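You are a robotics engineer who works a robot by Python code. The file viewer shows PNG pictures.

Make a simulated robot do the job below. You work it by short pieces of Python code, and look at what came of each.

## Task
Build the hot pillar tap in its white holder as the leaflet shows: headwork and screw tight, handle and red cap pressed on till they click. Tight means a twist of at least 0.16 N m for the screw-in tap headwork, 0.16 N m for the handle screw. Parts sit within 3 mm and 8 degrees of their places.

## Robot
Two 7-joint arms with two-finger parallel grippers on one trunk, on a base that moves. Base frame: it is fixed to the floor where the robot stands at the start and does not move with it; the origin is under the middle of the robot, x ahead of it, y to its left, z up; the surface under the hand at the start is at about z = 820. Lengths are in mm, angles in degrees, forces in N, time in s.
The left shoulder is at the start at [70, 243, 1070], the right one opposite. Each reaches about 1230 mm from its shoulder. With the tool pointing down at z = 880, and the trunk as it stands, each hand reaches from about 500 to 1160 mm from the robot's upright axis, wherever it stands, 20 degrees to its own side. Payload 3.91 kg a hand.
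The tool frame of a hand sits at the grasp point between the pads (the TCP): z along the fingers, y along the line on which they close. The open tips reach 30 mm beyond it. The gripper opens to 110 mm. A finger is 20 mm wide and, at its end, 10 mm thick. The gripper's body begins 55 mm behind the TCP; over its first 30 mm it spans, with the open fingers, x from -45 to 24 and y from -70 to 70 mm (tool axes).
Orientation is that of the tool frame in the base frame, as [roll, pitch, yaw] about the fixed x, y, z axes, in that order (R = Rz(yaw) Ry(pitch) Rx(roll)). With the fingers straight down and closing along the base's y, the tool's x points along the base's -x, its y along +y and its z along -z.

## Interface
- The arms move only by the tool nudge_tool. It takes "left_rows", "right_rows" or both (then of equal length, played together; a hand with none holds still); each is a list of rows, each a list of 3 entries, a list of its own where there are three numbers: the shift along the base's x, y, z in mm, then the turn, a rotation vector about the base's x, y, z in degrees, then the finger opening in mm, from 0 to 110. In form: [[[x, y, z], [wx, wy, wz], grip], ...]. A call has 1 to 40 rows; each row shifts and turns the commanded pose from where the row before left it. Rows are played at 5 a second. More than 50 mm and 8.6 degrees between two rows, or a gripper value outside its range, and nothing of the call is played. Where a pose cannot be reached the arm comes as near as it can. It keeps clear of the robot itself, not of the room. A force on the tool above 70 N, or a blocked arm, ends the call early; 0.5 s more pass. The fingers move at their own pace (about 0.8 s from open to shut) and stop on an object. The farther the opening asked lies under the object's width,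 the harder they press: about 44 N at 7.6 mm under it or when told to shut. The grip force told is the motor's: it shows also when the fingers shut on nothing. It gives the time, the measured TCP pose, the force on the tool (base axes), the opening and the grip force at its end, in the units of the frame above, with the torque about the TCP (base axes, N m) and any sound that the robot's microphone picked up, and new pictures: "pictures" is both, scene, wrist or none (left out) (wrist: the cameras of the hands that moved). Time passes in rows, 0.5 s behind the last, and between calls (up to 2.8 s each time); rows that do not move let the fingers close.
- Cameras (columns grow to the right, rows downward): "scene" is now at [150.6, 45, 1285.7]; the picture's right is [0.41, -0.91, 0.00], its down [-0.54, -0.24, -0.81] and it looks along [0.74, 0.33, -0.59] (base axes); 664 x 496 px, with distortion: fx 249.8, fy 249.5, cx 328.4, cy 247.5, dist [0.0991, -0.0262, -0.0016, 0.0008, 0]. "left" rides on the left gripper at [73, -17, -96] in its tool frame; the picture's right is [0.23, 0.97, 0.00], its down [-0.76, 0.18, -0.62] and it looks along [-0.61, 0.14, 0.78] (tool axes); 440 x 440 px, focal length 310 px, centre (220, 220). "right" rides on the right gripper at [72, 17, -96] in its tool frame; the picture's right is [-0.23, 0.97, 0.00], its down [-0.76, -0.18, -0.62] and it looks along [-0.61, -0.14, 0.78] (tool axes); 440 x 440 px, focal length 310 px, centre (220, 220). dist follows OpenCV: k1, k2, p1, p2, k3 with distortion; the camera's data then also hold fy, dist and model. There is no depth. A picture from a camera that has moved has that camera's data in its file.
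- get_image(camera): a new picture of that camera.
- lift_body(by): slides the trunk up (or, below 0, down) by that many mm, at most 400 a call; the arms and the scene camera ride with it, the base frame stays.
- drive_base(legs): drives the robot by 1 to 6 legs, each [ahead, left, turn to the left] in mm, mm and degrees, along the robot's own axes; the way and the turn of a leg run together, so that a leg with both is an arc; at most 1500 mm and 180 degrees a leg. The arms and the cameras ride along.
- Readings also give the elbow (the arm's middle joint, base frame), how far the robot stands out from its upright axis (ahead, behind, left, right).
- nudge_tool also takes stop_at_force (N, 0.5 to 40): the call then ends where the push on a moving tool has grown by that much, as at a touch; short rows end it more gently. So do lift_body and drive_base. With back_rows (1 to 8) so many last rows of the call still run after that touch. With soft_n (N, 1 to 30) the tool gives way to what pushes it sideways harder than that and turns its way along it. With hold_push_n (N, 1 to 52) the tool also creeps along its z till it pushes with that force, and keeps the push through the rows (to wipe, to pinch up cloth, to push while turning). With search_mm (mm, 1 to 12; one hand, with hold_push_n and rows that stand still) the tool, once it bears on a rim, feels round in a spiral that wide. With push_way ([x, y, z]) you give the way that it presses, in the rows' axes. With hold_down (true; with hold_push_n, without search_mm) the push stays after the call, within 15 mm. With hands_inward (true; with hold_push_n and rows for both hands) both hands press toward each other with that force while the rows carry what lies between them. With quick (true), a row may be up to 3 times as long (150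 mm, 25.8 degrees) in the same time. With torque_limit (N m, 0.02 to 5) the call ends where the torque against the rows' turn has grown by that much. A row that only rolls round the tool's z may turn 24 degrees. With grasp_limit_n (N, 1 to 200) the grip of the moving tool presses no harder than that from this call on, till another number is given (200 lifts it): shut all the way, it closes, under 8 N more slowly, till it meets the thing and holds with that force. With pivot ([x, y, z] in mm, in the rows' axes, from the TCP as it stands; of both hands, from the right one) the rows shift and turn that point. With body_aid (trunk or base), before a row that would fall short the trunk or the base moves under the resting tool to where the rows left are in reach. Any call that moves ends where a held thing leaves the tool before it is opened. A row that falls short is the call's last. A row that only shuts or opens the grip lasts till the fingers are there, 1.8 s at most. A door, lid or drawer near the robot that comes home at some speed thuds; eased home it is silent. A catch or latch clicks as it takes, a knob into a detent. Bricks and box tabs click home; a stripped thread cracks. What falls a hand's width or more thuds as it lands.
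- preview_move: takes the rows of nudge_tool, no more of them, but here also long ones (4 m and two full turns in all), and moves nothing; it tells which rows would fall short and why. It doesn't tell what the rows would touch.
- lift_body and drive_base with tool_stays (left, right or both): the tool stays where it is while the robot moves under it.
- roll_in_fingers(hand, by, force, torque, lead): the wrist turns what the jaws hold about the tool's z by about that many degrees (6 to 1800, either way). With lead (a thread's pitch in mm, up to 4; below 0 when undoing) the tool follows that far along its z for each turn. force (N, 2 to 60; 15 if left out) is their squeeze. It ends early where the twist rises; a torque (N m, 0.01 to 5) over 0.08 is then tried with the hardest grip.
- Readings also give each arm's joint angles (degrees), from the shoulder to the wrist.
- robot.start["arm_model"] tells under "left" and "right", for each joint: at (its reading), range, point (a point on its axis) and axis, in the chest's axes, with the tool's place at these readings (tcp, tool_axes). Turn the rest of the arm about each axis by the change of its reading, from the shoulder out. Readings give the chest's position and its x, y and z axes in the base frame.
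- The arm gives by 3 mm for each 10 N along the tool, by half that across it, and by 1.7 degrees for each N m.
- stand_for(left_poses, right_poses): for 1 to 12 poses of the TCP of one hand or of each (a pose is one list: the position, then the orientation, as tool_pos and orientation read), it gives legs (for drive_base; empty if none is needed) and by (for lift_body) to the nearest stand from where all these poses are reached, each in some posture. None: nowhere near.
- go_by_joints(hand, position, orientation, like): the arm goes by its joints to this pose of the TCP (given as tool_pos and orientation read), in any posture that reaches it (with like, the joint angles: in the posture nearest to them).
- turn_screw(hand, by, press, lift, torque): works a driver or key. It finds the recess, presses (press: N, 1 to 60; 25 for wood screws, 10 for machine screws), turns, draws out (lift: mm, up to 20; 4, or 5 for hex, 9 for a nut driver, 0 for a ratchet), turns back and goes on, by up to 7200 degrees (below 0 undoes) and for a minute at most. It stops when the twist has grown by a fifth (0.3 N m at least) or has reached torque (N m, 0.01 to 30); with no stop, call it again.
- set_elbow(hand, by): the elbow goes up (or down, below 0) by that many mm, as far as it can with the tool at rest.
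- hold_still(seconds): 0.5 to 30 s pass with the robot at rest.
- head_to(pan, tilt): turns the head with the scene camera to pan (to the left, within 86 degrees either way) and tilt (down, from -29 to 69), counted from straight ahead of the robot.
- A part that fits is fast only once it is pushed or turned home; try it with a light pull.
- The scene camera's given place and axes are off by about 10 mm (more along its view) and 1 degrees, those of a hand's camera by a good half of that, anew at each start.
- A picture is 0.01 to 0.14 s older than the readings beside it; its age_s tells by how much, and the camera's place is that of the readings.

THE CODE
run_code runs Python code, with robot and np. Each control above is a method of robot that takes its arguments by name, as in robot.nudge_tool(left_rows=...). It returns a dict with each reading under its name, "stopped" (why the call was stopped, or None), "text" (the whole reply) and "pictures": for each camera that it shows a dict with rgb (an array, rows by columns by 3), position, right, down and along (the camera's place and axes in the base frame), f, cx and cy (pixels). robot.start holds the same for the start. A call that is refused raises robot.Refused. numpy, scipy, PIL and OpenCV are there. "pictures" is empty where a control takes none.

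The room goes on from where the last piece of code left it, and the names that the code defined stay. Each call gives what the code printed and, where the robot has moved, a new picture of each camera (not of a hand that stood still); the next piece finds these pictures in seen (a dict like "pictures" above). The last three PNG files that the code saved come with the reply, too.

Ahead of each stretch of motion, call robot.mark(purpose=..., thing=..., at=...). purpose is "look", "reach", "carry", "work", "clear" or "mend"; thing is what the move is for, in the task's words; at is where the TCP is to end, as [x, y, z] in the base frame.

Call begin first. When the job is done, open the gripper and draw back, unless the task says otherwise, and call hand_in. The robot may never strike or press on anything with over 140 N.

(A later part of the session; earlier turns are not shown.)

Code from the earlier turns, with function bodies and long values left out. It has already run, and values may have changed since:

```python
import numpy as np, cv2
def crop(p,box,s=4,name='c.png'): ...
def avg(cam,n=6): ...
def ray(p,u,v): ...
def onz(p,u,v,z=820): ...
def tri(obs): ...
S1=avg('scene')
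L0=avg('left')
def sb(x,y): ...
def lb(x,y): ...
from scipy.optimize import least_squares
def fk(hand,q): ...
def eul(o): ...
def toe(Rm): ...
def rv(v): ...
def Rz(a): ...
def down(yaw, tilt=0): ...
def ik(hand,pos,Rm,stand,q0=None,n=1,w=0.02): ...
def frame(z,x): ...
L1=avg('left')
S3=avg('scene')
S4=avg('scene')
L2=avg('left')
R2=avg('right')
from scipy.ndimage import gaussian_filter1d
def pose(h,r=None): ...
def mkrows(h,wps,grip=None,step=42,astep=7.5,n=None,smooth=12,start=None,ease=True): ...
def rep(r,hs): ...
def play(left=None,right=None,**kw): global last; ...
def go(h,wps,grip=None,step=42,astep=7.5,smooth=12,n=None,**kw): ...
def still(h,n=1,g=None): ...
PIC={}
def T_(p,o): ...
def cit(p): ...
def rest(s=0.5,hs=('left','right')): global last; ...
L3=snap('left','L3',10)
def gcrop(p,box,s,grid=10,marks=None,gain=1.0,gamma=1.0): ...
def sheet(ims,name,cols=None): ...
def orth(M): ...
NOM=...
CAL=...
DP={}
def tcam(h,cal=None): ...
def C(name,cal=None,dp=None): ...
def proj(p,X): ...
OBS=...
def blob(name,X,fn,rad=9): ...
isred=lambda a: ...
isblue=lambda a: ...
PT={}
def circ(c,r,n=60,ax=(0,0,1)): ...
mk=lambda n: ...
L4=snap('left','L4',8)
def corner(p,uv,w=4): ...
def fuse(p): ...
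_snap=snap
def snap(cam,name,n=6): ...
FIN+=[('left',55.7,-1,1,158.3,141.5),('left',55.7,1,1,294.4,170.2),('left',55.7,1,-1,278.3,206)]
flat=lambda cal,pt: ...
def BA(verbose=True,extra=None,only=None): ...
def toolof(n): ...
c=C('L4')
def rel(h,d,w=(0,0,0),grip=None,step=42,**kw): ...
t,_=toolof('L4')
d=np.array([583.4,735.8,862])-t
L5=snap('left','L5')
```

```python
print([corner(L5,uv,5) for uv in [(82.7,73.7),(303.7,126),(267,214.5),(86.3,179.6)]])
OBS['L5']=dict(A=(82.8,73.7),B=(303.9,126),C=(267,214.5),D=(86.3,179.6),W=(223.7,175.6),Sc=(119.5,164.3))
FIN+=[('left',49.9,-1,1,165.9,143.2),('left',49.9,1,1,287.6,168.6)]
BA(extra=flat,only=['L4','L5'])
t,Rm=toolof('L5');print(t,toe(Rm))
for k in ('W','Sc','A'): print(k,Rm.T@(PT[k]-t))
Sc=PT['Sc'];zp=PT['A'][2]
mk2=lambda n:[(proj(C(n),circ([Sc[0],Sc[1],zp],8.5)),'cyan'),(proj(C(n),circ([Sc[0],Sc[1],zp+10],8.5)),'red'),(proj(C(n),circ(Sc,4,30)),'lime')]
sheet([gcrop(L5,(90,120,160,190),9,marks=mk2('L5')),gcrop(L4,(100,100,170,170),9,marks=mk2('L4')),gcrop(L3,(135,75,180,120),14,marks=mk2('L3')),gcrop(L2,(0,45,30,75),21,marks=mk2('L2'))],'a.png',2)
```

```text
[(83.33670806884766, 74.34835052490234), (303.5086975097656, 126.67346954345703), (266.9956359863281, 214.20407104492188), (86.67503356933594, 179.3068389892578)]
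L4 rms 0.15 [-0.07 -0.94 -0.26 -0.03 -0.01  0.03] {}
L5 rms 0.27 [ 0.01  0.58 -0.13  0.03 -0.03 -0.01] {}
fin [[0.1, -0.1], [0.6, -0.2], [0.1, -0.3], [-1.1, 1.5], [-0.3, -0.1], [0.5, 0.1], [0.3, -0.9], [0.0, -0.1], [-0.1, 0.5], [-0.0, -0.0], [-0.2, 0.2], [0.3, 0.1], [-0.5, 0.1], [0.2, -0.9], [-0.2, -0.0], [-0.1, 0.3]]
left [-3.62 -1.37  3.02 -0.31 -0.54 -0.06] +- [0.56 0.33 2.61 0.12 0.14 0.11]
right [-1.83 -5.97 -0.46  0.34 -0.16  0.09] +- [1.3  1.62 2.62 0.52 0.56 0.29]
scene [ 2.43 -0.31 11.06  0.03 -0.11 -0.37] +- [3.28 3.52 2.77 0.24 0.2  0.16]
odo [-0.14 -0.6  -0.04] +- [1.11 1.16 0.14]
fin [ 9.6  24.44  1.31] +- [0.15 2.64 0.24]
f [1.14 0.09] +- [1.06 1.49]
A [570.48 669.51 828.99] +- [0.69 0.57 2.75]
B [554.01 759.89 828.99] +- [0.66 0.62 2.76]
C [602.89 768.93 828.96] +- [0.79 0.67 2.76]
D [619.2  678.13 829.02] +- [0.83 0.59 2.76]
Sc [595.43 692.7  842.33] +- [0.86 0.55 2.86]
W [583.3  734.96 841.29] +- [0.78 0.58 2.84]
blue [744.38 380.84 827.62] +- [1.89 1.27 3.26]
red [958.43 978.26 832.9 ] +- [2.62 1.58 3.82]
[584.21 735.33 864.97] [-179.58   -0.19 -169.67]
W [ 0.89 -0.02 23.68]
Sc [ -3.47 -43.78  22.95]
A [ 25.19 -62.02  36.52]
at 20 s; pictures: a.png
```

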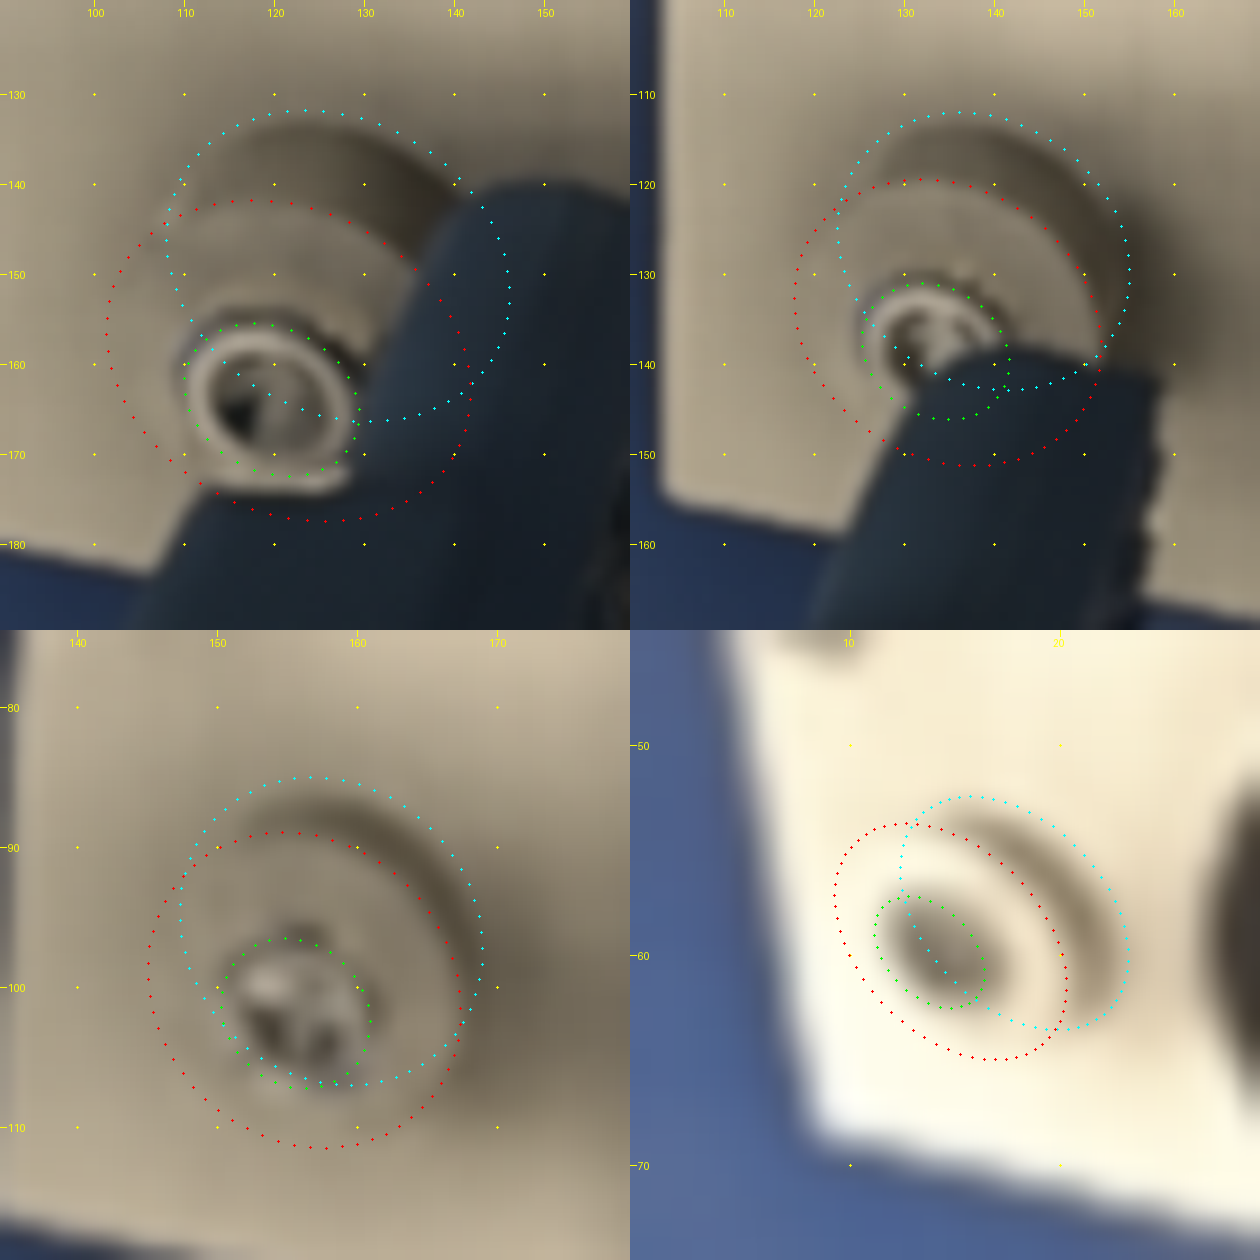

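```python
play(left=[[[0,0,0],[0,0,0],46],[[-0.8,0,-0.7],[0,0,0],46],[[0,0,0],[0,0,0],46],[[0,0,0],[0,0,0],0],[[0,0,0],[0,0,0],0],[[0,0,0],[0,0,0],0]],grasp_limit_n=16)
L6=snap('left','L6')
sheet([gcrop(L6,(70,40,330,260),4,gamma=0.7)],'a.png')
sheet([gcrop(L0,(195,175,275,260),7),gcrop(L1,(195,140,265,215),8),gcrop(S4,(295,245,350,300),10),gcrop(S3,(382,228,437,278),10)],'b.png',2)
sheet([gcrop(L3,(0,115,120,270),5),gcrop(L4,(0,170,90,300),6),gcrop(L5,(0,200,70,300),6),gcrop(R2,(265,0,350,35),7),gcrop(S1,(0,268,90,335),7)],'c.png',3)
```

```text
left pos [583.0, 735.6, 862.6] ori [-179.8, -0.1, -169.7] F [0.3, -0.2, 0.5] T [0.01, 0.02, 0.02] open 45.0 gf 13.8 q [-54.8, 137.8, 26.6, 129.2, 87.7, -45.1, 73.3] elb [377.8, 1029.7, 1409.6]
  t 22.0 stopped None chest [79.2, 373.9, 1199.5] ['left_mean force: [0.24, -0.16, 0.27]', 'right_mean force: [0.09, 0.09, -0.18]', "left joints allow a turn about the tool's z of: [240.0, -100.0]"]
at 22 s; pictures: scene, left, a.png, b.png, c.png
```

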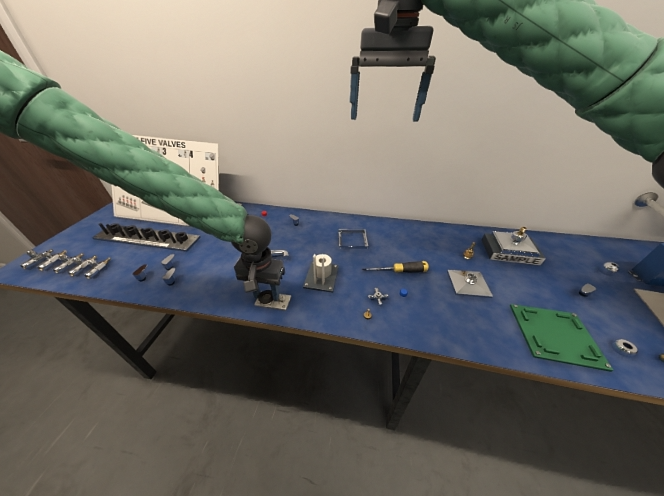

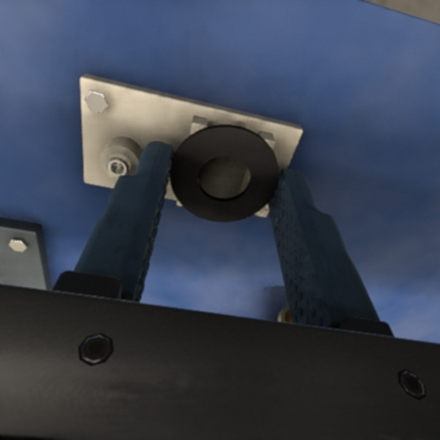

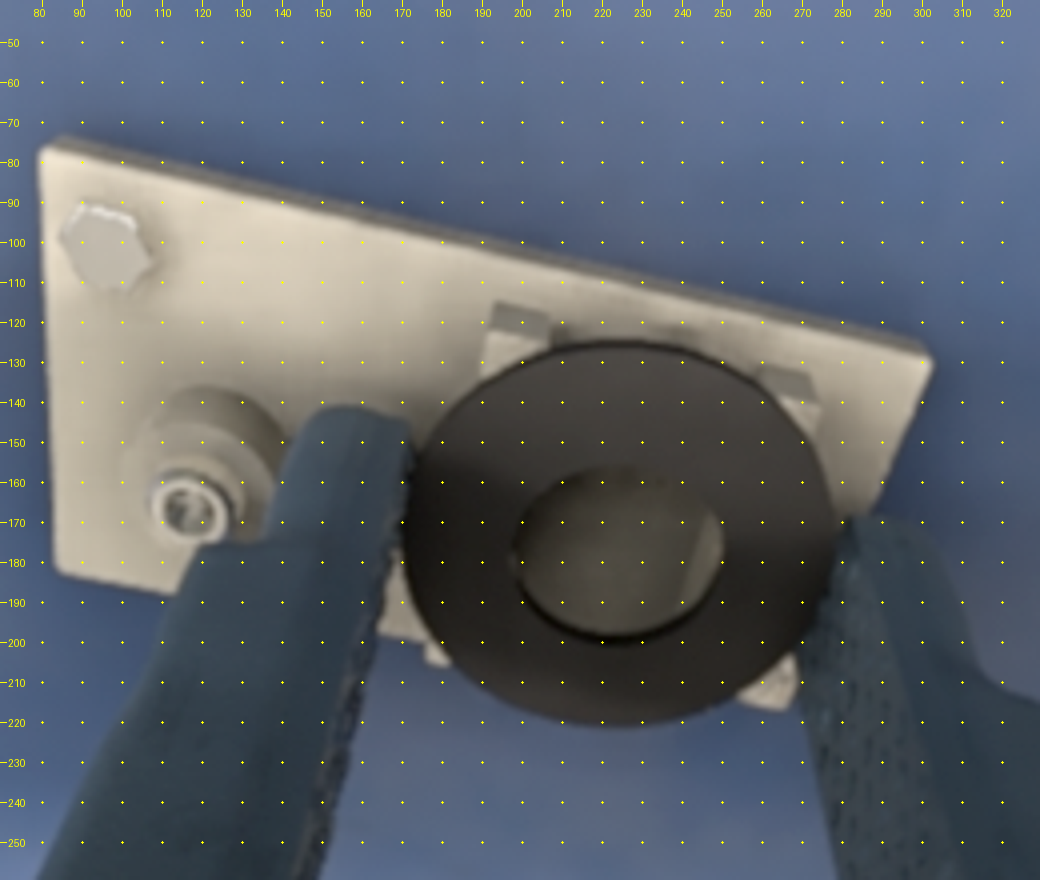

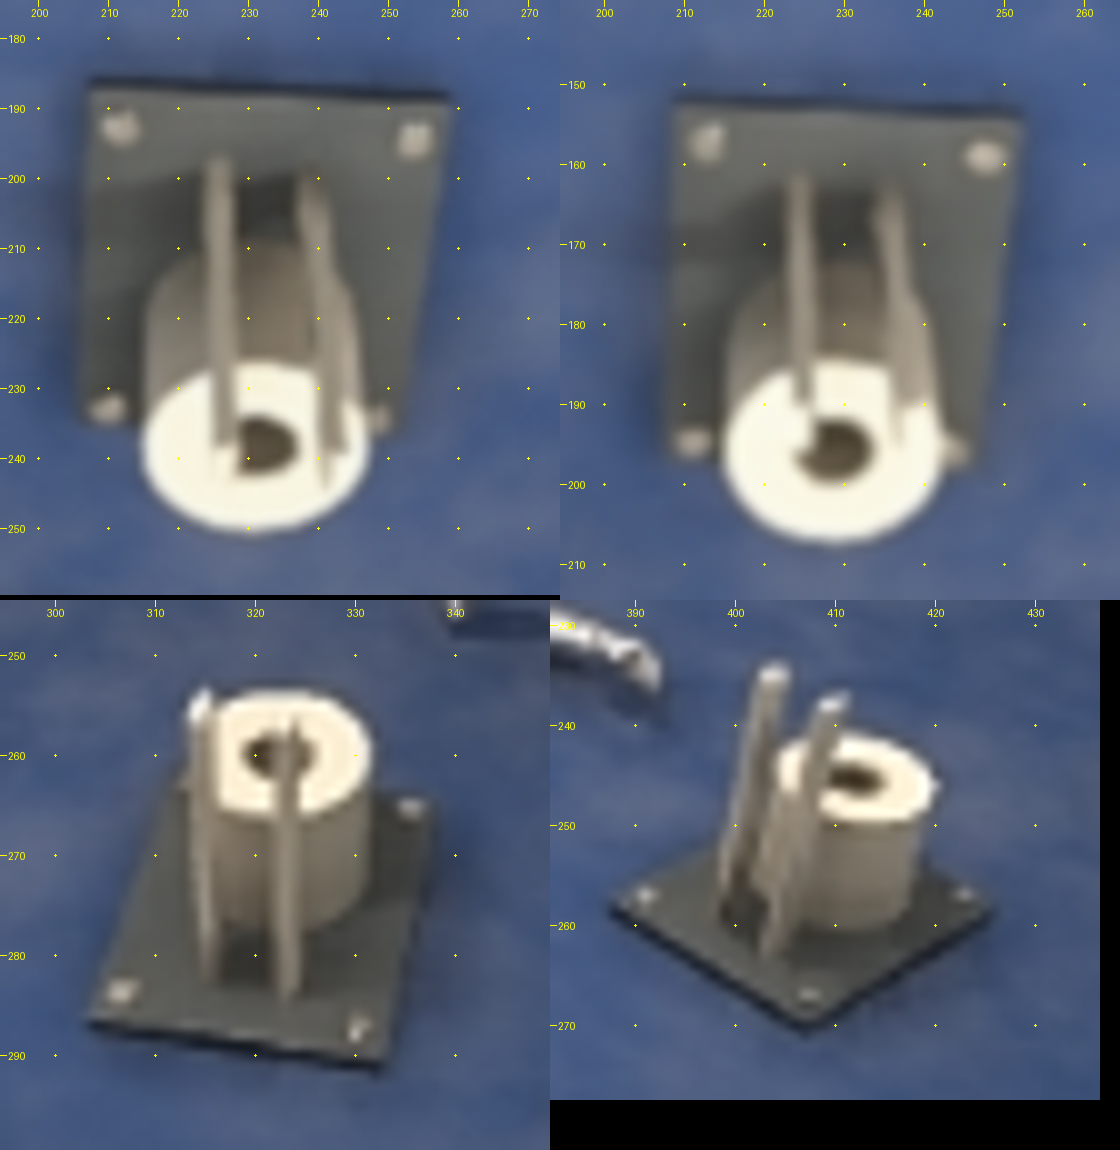

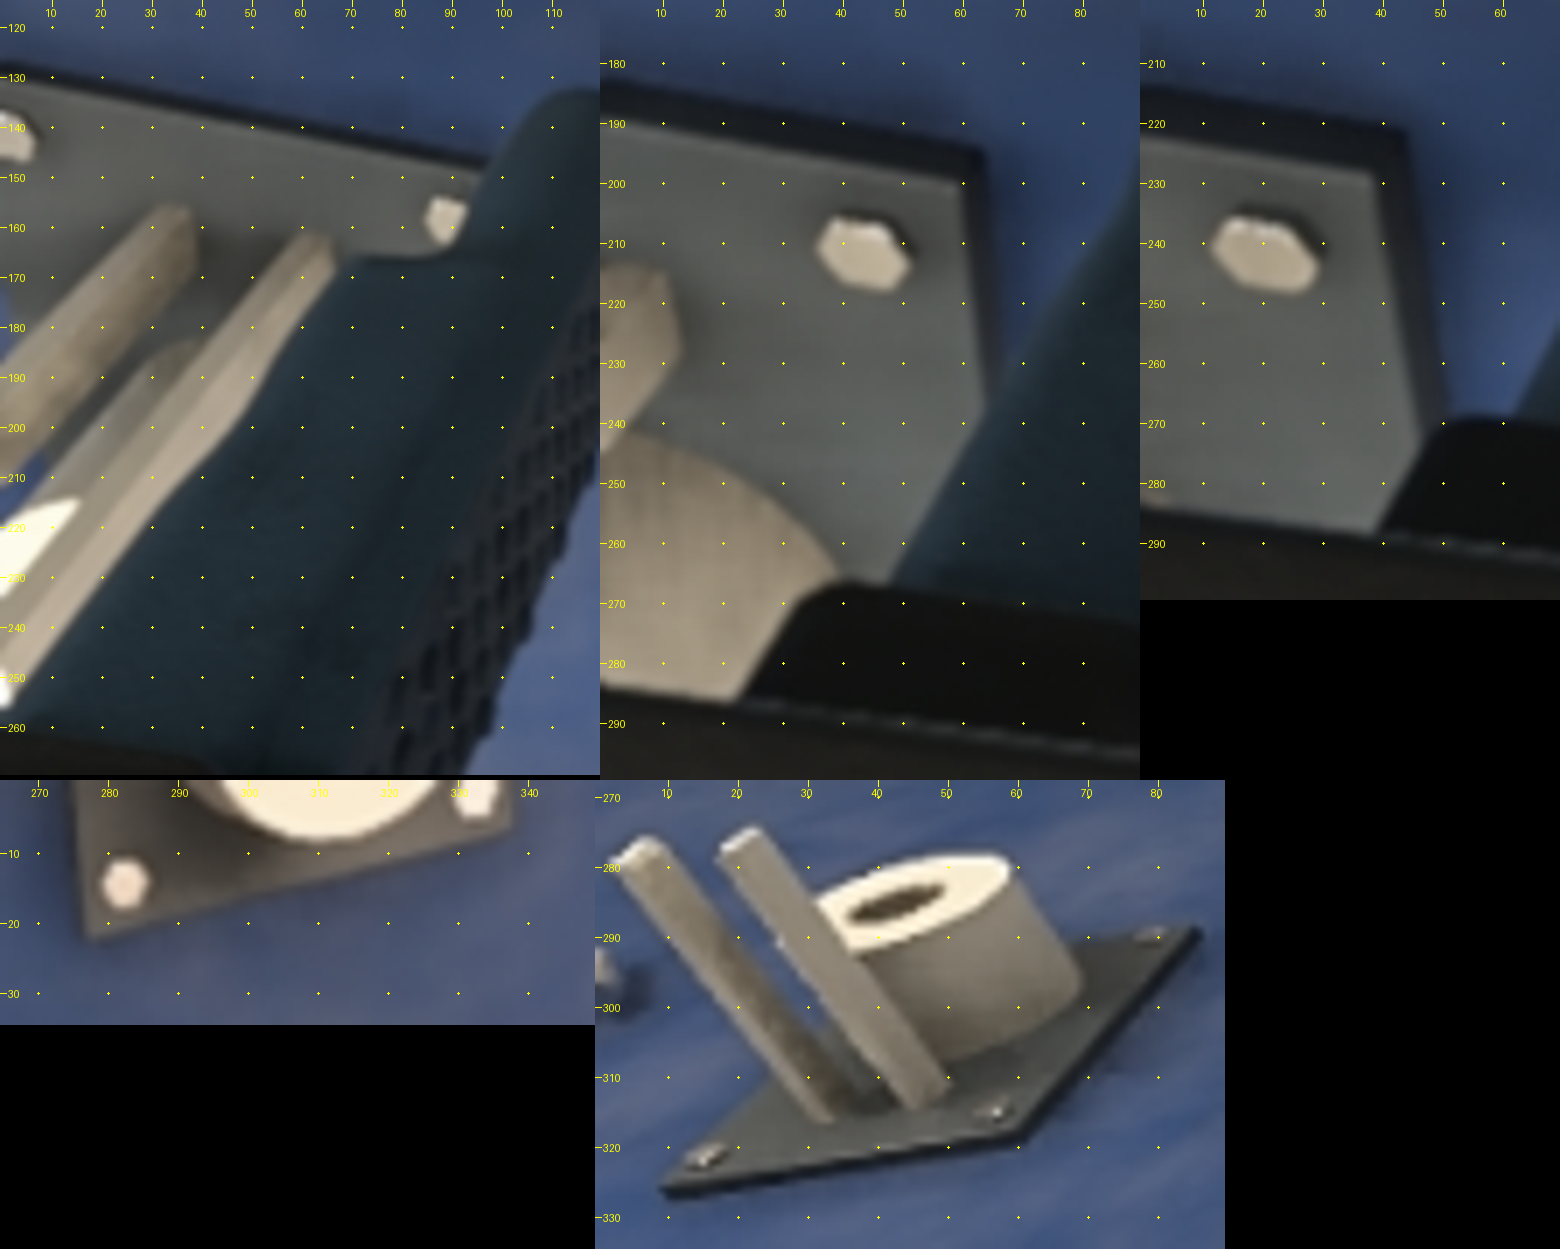

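```python
def add(n,**k): OBS.setdefault(n,{}).update(k)
add('L0',H=(231,238.1),b1=(211.6,193),b2=(253.8,194.7),b4=(209.8,233),b3=(247.7,234.5),pR=(226.7,240.5),pL=(242.2,241.6))
add('L1',H=(228.6,195.7),b1=(212.8,157.3),b2=(247.6,159),b4=(211,194.7),b3=(243,196),pR=(224.9,192.2))
add('S4',H=(322.4,259.7),b1=(330.3,287.3),b2=(306.6,283.6),b4=(335.6,265.2),pL=(314.6,255))
add('S3',H=(411.7,245.3),b1=(407.3,267),b2=(391,256.9),b4=(423,256.8),pL=(403.8,234.7),pR=(409.7,237.6))
add('S1',H=(42.5,285.2),b1=(56.5,314.7),b2=(15.3,321.3),b4=(78.8,289.4),pL=(5.2,278),pR=(20,276.2))
add('L4',b2=(43.3,212.3));add('L5',b2=(20.3,242.5));add('R2',b4=(282.3,14.3),b3=(332.6,1.7))
add('L6',A=(78.9,75.7),B=(303,129),C=(266,217.5),D=(83,182.4),W=(223.6,179),Sc=(116.6,167.2))
flat=lambda cal,pt:[(pt[k][2]-pt['A'][2])/0.3 for k in 'BCD']+[(pt[k][2]-pt['b1'][2])/0.3 for k in ('b2','b3','b4')]
BA(extra=flat)
t,Rm=toolof('L6');Wt=Rm.T@(PT['W']-t);print('washer in tool',Wt)
```

```text
L0 rms 0.31 [-0.08 -0.18  0.01 -0.    0.03 -0.03] {'W': array([0.9, 0.2])}
L1 rms 0.29 [ 0.06  0.06 -0.11  0.    0.01 -0.  ] {}
L2 rms 0.3 [ 0.33 -0.1   0.09 -0.02 -0.05  0.02] {}
L3 rms 0.26 [-0.07  0.45  0.6   0.03  0.01 -0.01] {}
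S4 rms 0.17 [-0.24 -0.15 -0.11 -0.03  0.04 -0.02] {}
S0 rms 0.23 [-0.07 -0.04 -0.04 -0.05 -0.    0.01] {}
S2 rms 0.13 [ 0.21  0.04  0.18 -0.   -0.08  0.01] {}
S3 rms 0.16 [-0.09  0.16 -0.19 -0.02  0.04  0.05] {}
S1 rms 0.21 [ 0.01 -0.11  0.22  0.05 -0.04 -0.04] {}
L4 rms 0.16 [-0.06 -0.92 -0.41 -0.01  0.03  0.  ] {}
L5 rms 0.17 [-0.07  0.62 -0.12  0.02 -0.03 -0.05] {}
R2 rms 0.07 [-0.12  0.05 -0.01  0.01  0.02  0.01] {}
L6 rms 0.41 [ 0.11 -0.01 -0.04  0.   -0.01  0.09] {'W': array([-1.2, -0.5])}
fin [[0.1, -0.1], [0.6, -0.2], [0.1, -0.3], [-1.1, 1.4], [-0.3, -0.1], [0.5, 0.1], [0.4, -1.0], [0.1, -0.1], [-0.3, 0.7], [-0.0, -0.0], [-0.2, 0.2], [0.3, 0.1], [-0.5, 0.1], [0.2, -0.9], [-0.2, -0.0], [-0.0, 0.3]]
left [-3.78 -1.42  3.35 -0.34 -0.53 -0.07] +- [0.54 0.31 2.61 0.11 0.13 0.1 ]
right [-2.92 -7.08 -0.89 -0.01  0.35 -0.1 ] +- [0.62 0.63 2.61 0.19 0.22 0.18]
scene [ 3.08  0.15 11.02  0.05 -0.18 -0.33] +- [2.56 3.15 2.63 0.2  0.17 0.14]
odo [ 0.05 -0.77 -0.04] +- [1.09 1.09 0.13]
fin [ 9.59 24.61  1.32] +- [0.15 2.64 0.24]
f [ 0.66 -0.2 ] +- [0.92 1.46]
A [570.41 669.55 828.75] +- [0.62 0.48 2.72]
B [554.02 759.91 828.77] +- [0.6  0.53 2.73]
C [602.83 768.95 828.71] +- [0.72 0.57 2.73]
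D [619.07 678.1  828.76] +- [0.76 0.49 2.73]
H [733.57 628.15 883.27] +- [1.39 0.94 2.98]
Sc [595.35 692.68 842.09] +- [0.79 0.46 2.81]
W [583.05 735.07 841.61] +- [0.73 0.5  2.8 ]
b1 [680.47 581.69 836.1 ] +- [1.03 0.78 2.74]
b2 [667.94 653.05 836.11] +- [0.91 0.57 2.73]
b3 [758.74 669.1  836.07] +- [1.24 0.89 2.76]
b4 [771.15 598.17 836.18] +- [1.23 0.84 2.76]
blue [743.69 380.84 828.43] +- [1.61 1.11 2.99]
pL [685.88 631.25 941.19] +- [1.33 1.01 2.93]
pR [690.18 608.29 940.31] +- [1.21 0.88 2.91]
red [958.12 978.4  833.36] +- [2.43 1.52 3.51]
washer in tool [ 0.69 -0.5  21.02]
at 22 s; pictures: none, as the robot has not moved
```

```python
H=PT['H'].copy()
robot.mark(purpose="carry", thing="black base washer onto the white holder", at=[734,628.5,907])
go('left',[([585,735,900],down(10.3)),([650,700,988],down(10.3)),([734,629,990],down(10.3)),([734,629,940],down(10.3))],smooth=14)
L7=snap('left','L7')
sheet([gcrop(L7,(70,0,370,300),4,marks=[(proj(C('L7'),circ(H,27)),'red'),(proj(C('L7'),circ(H,11)),'red'),(proj(C('L7'),[PT[k] for k in ('b1','b2','b3','b4','pL','pR')]),'lime')])],'a.png')
```

```text
left pos [735.4, 625.8, 940.3] ori [180.0, 0.1, -169.7] F [0.0, 0.4, -0.5] T [0.0, 0.02, 0.03] open 45.0 gf 13.0 q [-63.4, 146.3, 49.3, 113.4, 101.6, -59.1, 68.5] elb [464.3, 969.8, 1385.6]
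  t 24.3 stopped None chest [79.6, 370.8, 1198.0] ["left joints allow a turn about the tool's z of: [240.0, -100.0]"]
at 24 s; pictures: scene, left, a.png
```

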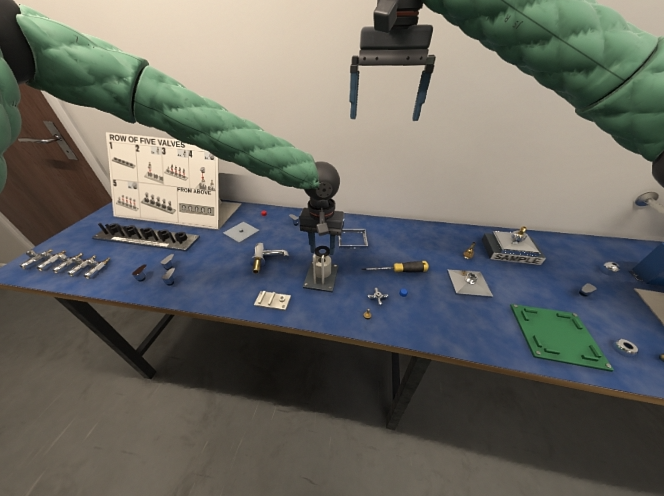

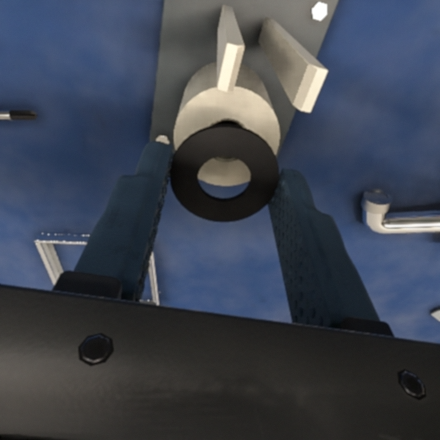

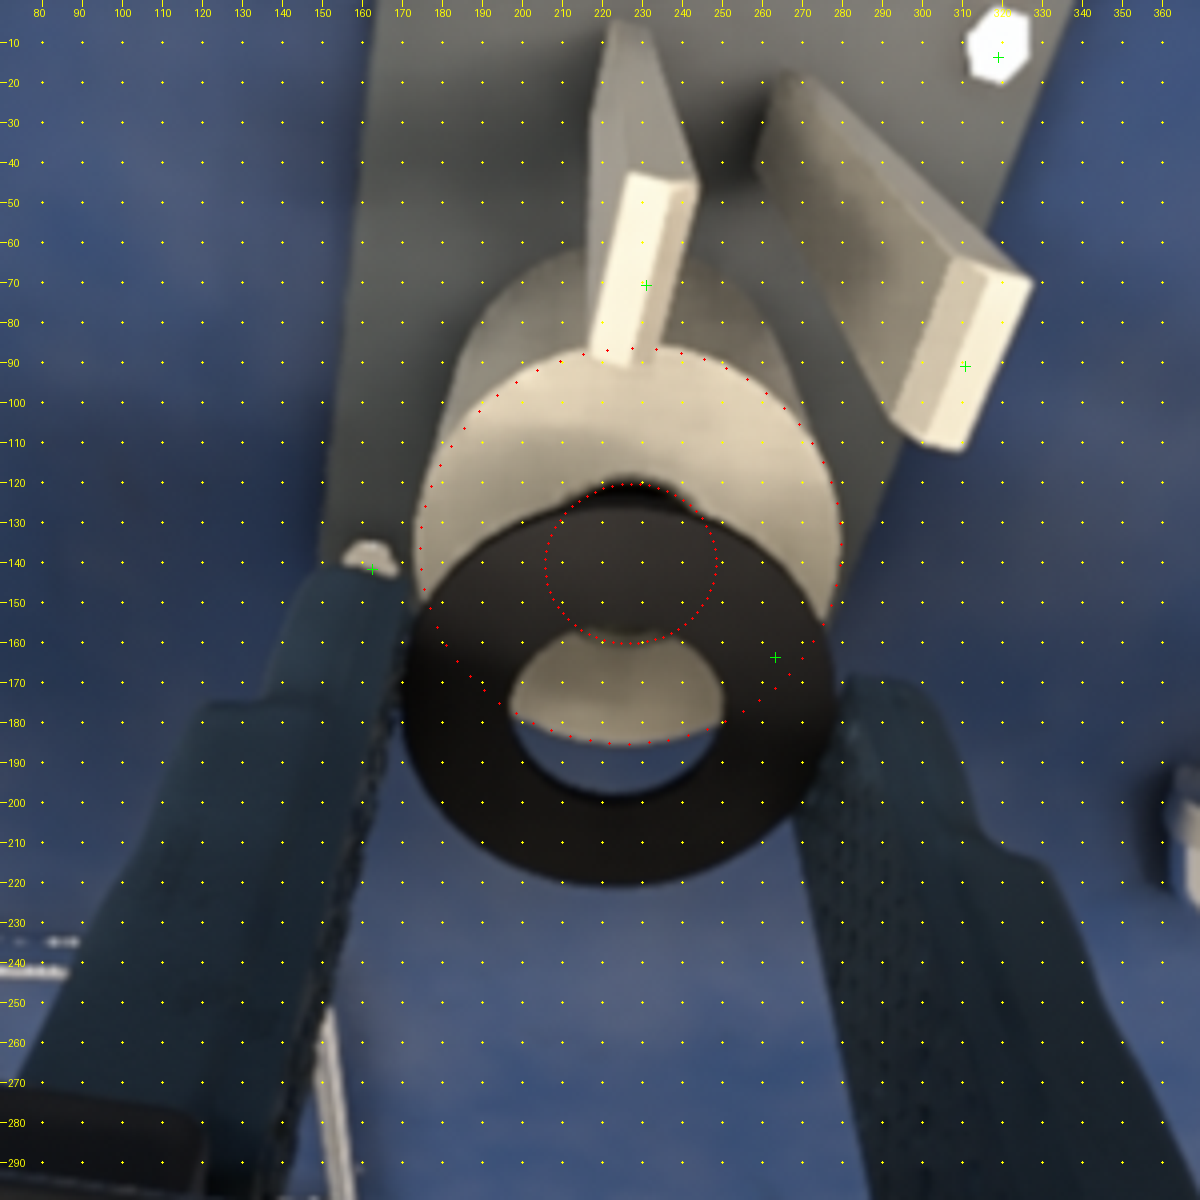

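```python
from scipy.ndimage import map_coordinates
def edges(p,uv,cen,rng=4,minc=6):
    a=p['rgb'].astype(float);out=[];s=np.arange(-rng,rng+.01,.25)
    for i,q in enumerate(uv):
        nrm=q-cen;nrm/=np.linalg.norm(nrm)
        pts=q+np.outer(s,nrm)
        pr=np.column_stack([map_coordinates(a[...,k],[pts[:,1],pts[:,0]],order=1) for k in range(3)])
        g=np.linalg.norm(gaussian_filter1d(pr,2.5,axis=0,order=1),axis=1)*4
        j=g.argmax()
        if 0<j<len(s)-1 and g[j]>minc: out.append(pts[j])
    return np.array(out)
def fitc(cam,p,c,r,sel=None,rng=4,fixr=False,minc=6,n=90):
    c=np.array(c,float)
    for it in range(2):
        uv=proj(cam,circ(c,r,n))
        if sel: uv=uv[[sel(u,v) for u,v in uv]]
        E=edges(p,uv,proj(cam,c)[0],rng if it==0 else min(rng,2.5),minc)
        X=np.array([onz(cam,u,v,c[2])[:2] for u,v in E])
        s=least_squares(lambda x:np.linalg.norm(X-x[:2],axis=1)-(r if fixr else x[2]),[c[0],c[1],r],loss='cauchy',f_scale=0.2)
        c[:2]=s.x[:2];r=r if fixr else s.x[2]
    return c,round(float(r),2),round(float(np.median(abs(s.fun))),2),E
c,r,e,E=fitc(C('L7'),L7,H,27,sel=lambda u,v:(v<148 and not 214<u<238) or (v>175 and 201<u<245));print(c,r,e)
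add('L7',H=tuple(proj(C('L7'),c)[0]),b2=(319,10.7),pR=(228.3,67.5),pL=(313,90.5))
BA(extra=flat,only=['L7'],verbose=False)
t,Rm=toolof('L7');print(t,toe(Rm),PT['H'],CAL['fin'],'H in tool',Rm.T@(PT['H']-t))
for p in (L6,L7):
    print(fitc(tcam('left'),p,[0.7,-.5,21.3],23.2,sel=lambda u,v:176<u<268)[:3],fitc(tcam('left'),p,[0.7,-.5,21.3],11,minc=4)[:3])
c7=C('L7')
zt=PT['pR'][2]
pr=[onz(c7,*uv,zt) for uv in [(226.5,42.3),(236.8,44.7),(226.3,91.3),(217,89),(317,66.5),(327.7,69.5),(310,112.5),(300.5,110.5)]]
print(np.array([(Rz(-10.2)@(x-PT['H'])) for x in pr]))
print([Rz(-10.2)@(onz(c7,*uv,zt-5)-PT['H']) for uv in [(244,44),(307.5,62.5),(291.5,103.5)]])
```

```text
[733.52 627.59 883.27] 27.32 0.0
[735.85 626.8  939.67] [ 179.95    0.22 -169.73] [733.62 628.03 883.78] [ 9.59 24.62  1.3 ] H in tool [ 2.19  1.56 55.89]
(array([ 0.71,  0.09, 21.3 ]), 23.84, 0.14) (array([ 1.09,  0.07, 21.3 ]), 10.66, 0.14)
(array([ 0.64,  0.16, 21.3 ]), 23.72, 0.11) (array([ 1.2 , -0.06, 21.3 ]), 10.82, 0.14)
[[-52.32 -14.18  57.3 ]
 [-52.4  -11.45  57.3 ]
 [-40.45 -11.27  57.3 ]
 [-40.46 -13.98  57.3 ]
 [-52.31  11.02  57.3 ]
 [-52.28  14.17  57.3 ]
 [-40.21  14.31  57.3 ]
 [-40.13  11.34  57.3 ]]
[array([-52.21,  -9.12,  52.3 ]), array([-51.86,   9.65,  52.3 ]), array([-40.04,   9.52,  52.3 ])]
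at 24 s; pictures: none, as the robot has not moved
```

```python
d=PT['H']-(t+Rm@[0.8,0.1,21.3]);print(d)
play(left=[[[d[0],d[1],-14],[0,0,0],0],[[0,0,-10],[0,0,0],0]]+[[[0,0,-1.5],[0,0,0],0]]*7,stop_at_force=2.5)
L8=snap('left','L8')
tc=tcam('left')
w=fitc(tc,L8,[0.7,0,21.3],23.7,sel=lambda u,v:176<u<268);print(w[:3])
t,Rm=toolof('L8');ht=Rm.T@(PT['H']-t);print(t,ht)
h=fitc(tc,L8,ht,27.3,sel=lambda u,v:180<u<268 and not(v<170 and 205<u<240),rng=5);print(h[:3])
sheet([gcrop(L8,(120,60,340,270),5,marks=[(w[3],'red'),(h[3],'lime')])],'a.png')
```

```text
[ -1.5    1.24 -34.59]
left pos [731.3, 631.9, 908.0] ori [-179.9, 0.2, -169.6] F [0.9, 0.2, 0.1] T [0.03, -0.01, 0.0] open 45.0 gf 13.0 q [-65.8, 146.1, 48.3, 113.4, 98.6, -57.4, 69.6] elb [467.9, 973.1, 1366.3]
  t 26.9 stopped None chest [80.3, 372.0, 1199.5] ['left hand out of reach, approached as far as the arm can: row 9 (row 9: joint 1, 2 at its end (1 is at the shoulder); short by 3.0 mm and 0.0 degrees)', "left joints allow a turn about the tool's z of: [240.0, -100.0]"]
(array([ 0.75,  0.24, 21.3 ]), 23.74, 0.1)
[731.3  632.08 908.27] [-1.47 -4.38 24.51]
(array([-2.03, -2.78, 24.51]), 26.55, 0.29)
at 27 s; pictures: scene, left, a.png
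```

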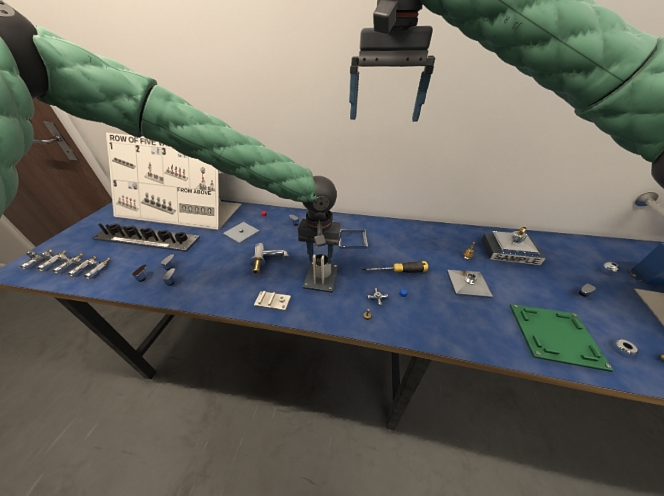

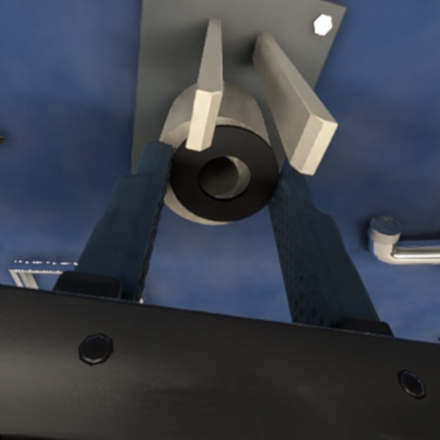

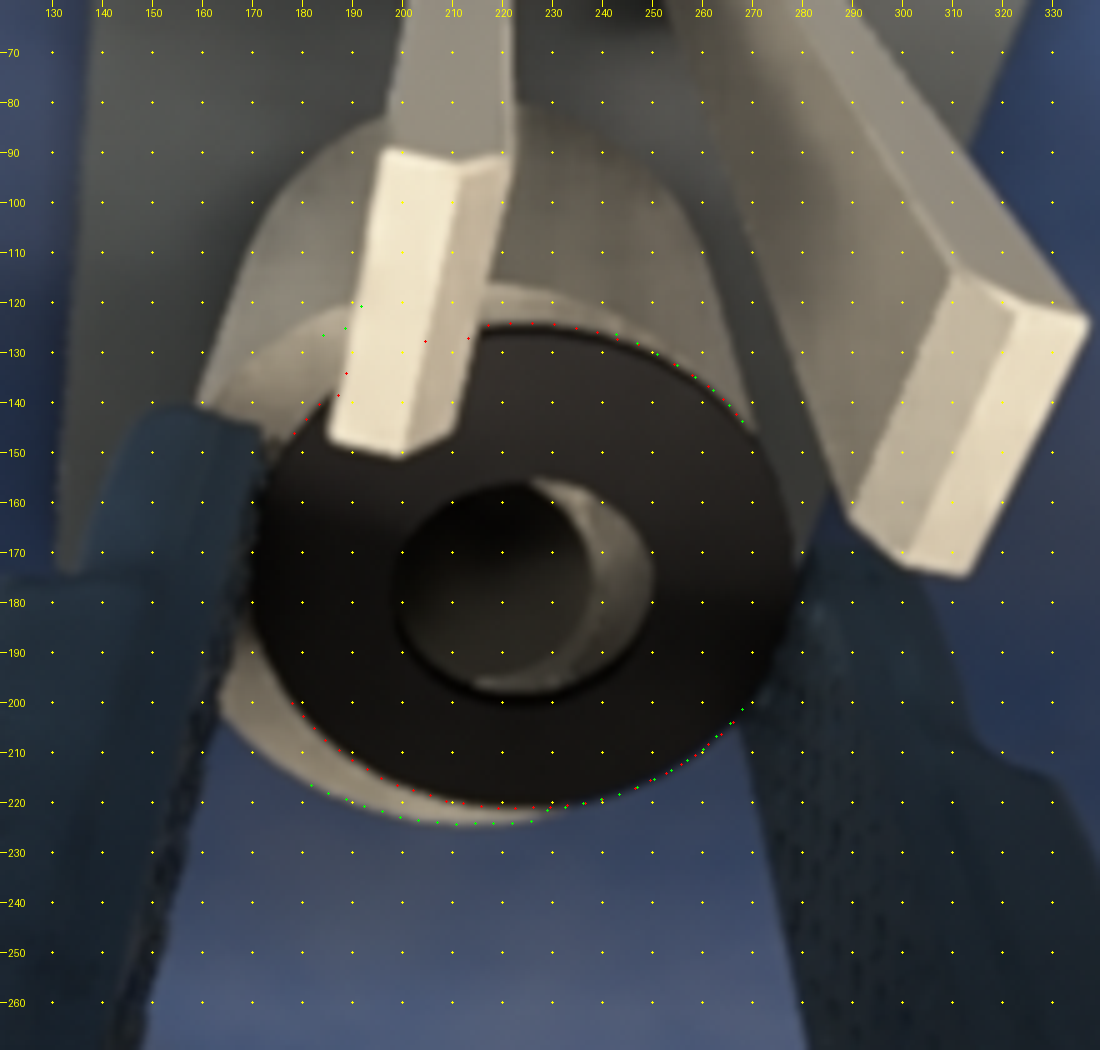

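```python
play(left=[[[0,0,4.5],[0,0,0],0]])
last=robot.set_elbow(hand='left',by=60);rep(last,['left'])
L9=snap('left','L9')
t,Rm=toolof('L9');ht=Rm.T@(PT['H']-t);print(t,ht)
sheet([gcrop(L9,(120,60,340,270),5,marks=[(proj(tc,circ(ht,27.3)),'lime')])],'a.png')
```

```text
left pos [731.2, 631.0, 912.3] ori [-179.9, 0.2, -169.7] F [0.3, 1.4, -0.7] T [0.0, 0.01, 0.0] open 45.0 gf 13.1 q [-65.5, 146.2, 48.5, 113.4, 99.0, -57.6, 69.5] elb [466.2, 974.0, 1372.5]
  t 27.4 stopped None chest [80.3, 372.0, 1199.6] ["left joints allow a turn about the tool's z of: [240.0, -100.0]"]
left pos [731.2, 631.1, 912.1] ori [-179.9, 0.2, -169.7] F [0.3, 0.0, 0.6] T [-0.01, -0.01, -0.01] open 45.0 gf 13.2 q [-65.5, 146.2, 48.5, 113.4, 99.0, -57.6, 69.5] elb [466.2, 974.0, 1372.5]
  t 27.9 stopped None chest [80.3, 372.1, 1199.5] ['left hand out of reach, approached as far as the arm can: row 1']
[731.31 630.78 912.4 ] [-1.7  -3.1  28.63]
at 28 s; pictures: scene, left, a.png
```

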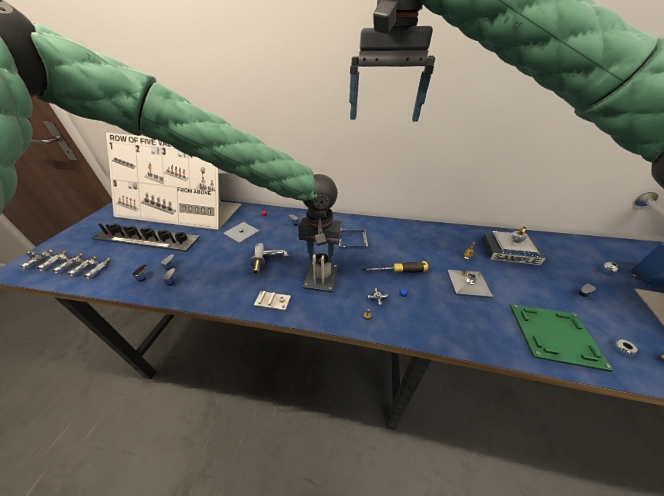

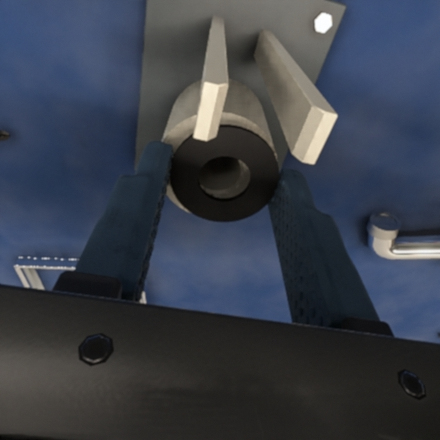

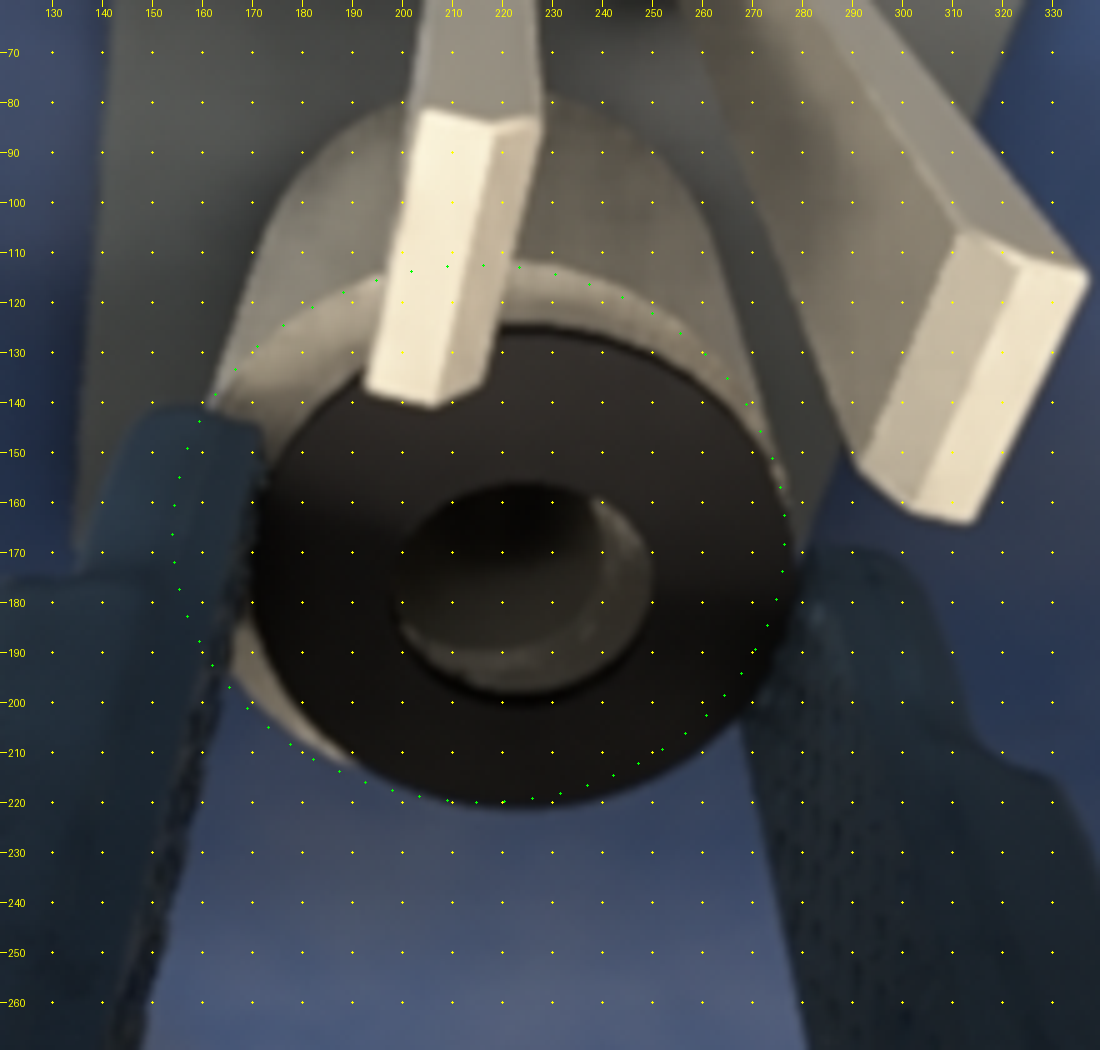

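```python
rows=[[[0,0.5,1.5],[-2.5,-1.0,0],0],[[0,0,0],[0,0,0],0]]
print(robot.preview_move(left_rows=rows)['text'])
play(left=rows)
L9=snap('left','L9')
t,Rm=toolof('L9');ht=Rm.T@(PT['H']-t);print(t,ht)
sheet([gcrop(L9,(120,60,340,270),5,marks=[(proj(C('L9'),circ(PT['H'],27.3)),'lime')])],'a.png')
```

```text
every row is in reach
left pos [731.6, 631.0, 914.7] ori [-177.0, 0.5, -169.7] F [0.6, -0.6, -0.2] T [-0.02, 0.01, -0.03] open 45.0 gf 12.9 q [-65.9, 144.6, 49.1, 113.8, 99.0, -55.7, 68.5] elb [457.3, 982.6, 1363.4]
  t 28.7 stopped None chest [80.2, 372.2, 1199.5] ["left joints allow a turn about the tool's z of: [240.0, -100.0]"]
[731.88 631.62 914.64] [-0.76 -2.23 31.03]
at 29 s; pictures: scene, a.png
```

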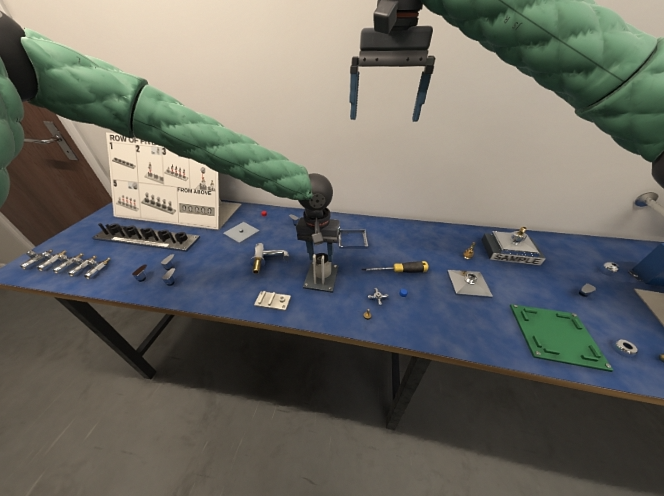

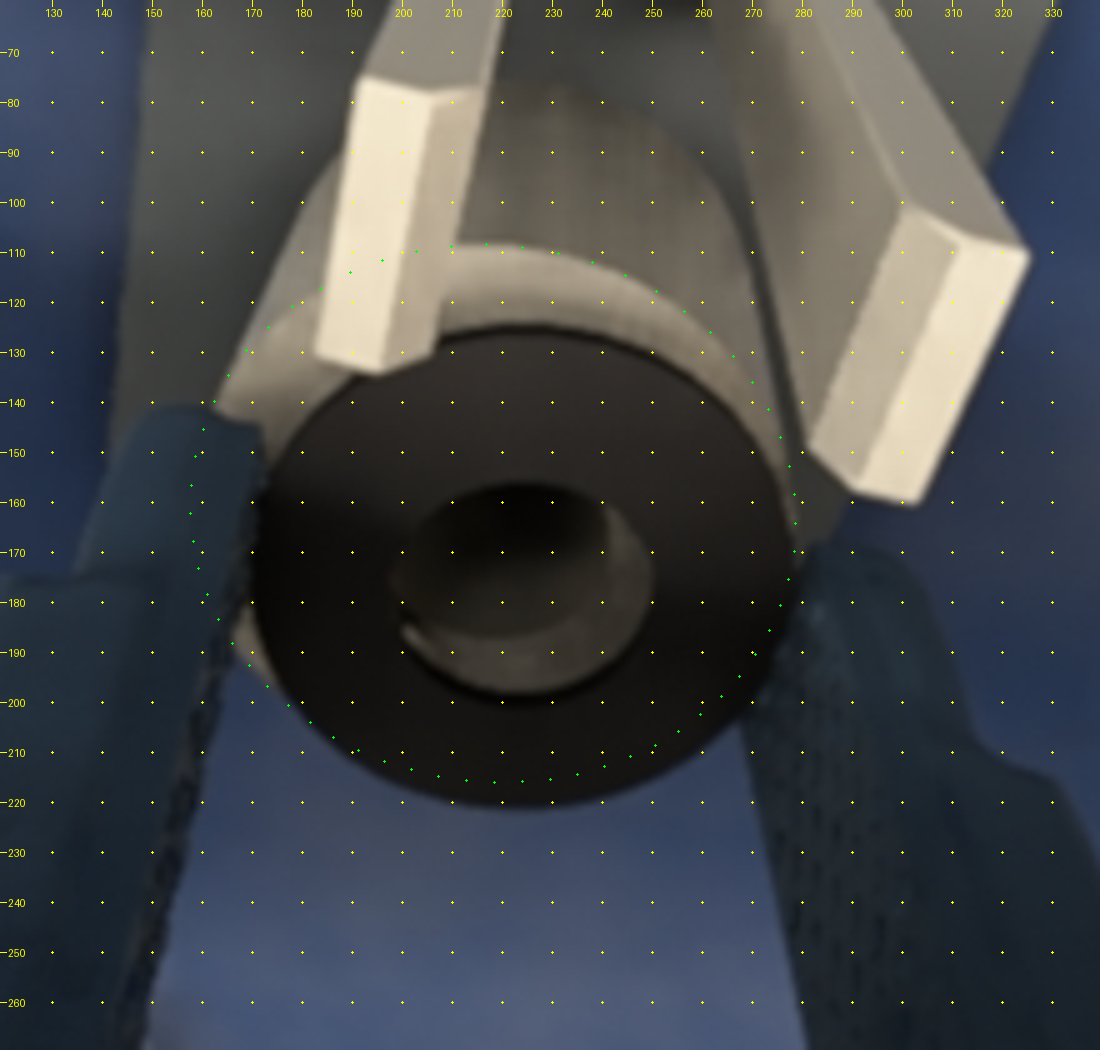

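```python
d=PT['H']-(t+Rm@[0.8,0.1,21.3]);print(d)
play(left=[[[d[0]-0.2,d[1]+0.2,-1.5],[0,0,0],0]]+[[[0,0,-1.2],[0,0,0],0]]*4,stop_at_force=2.5)
L10=snap('left','L10')
t,Rm=toolof('L10');print(t,PT['H']-(t+Rm@[0.8,0.1,21.3]))
sheet([gcrop(L10,(120,60,340,270),5,marks=[(proj(C('L10'),circ(PT['H'],27.3)),'lime')],gamma=0.7)],'a.png')
```

```text
[ 2.14 -2.49 -9.58]
left pos [733.4, 631.0, 909.8] ori [-177.0, 0.6, -169.6] F [-0.2, 0.4, 1.7] T [0.04, 0.01, 0.0] open 45.0 gf 13.1 q [-65.7, 145.3, 48.3, 113.5, 99.3, -54.9, 68.5] elb [464.0, 978.0, 1367.0]
  t 30.4 stopped stopped in row 5 (left hand): the force on the tool changed by as much as was asked; the commanded pose now lies on the row's line, as far along as the tool got chest [80.1, 372.1, 1199.2] ["left joints allow a turn about the tool's z of: [240.0, -100.0]", "stopped in row 5 (left hand): the force on the tool changed by as much as was asked; the commanded pose now lies on the row's line, as far along as the tool got"]
[733.32 630.58 909.82] [ 0.68 -1.45 -4.76]
at 30 s; pictures: scene, left, a.png
```

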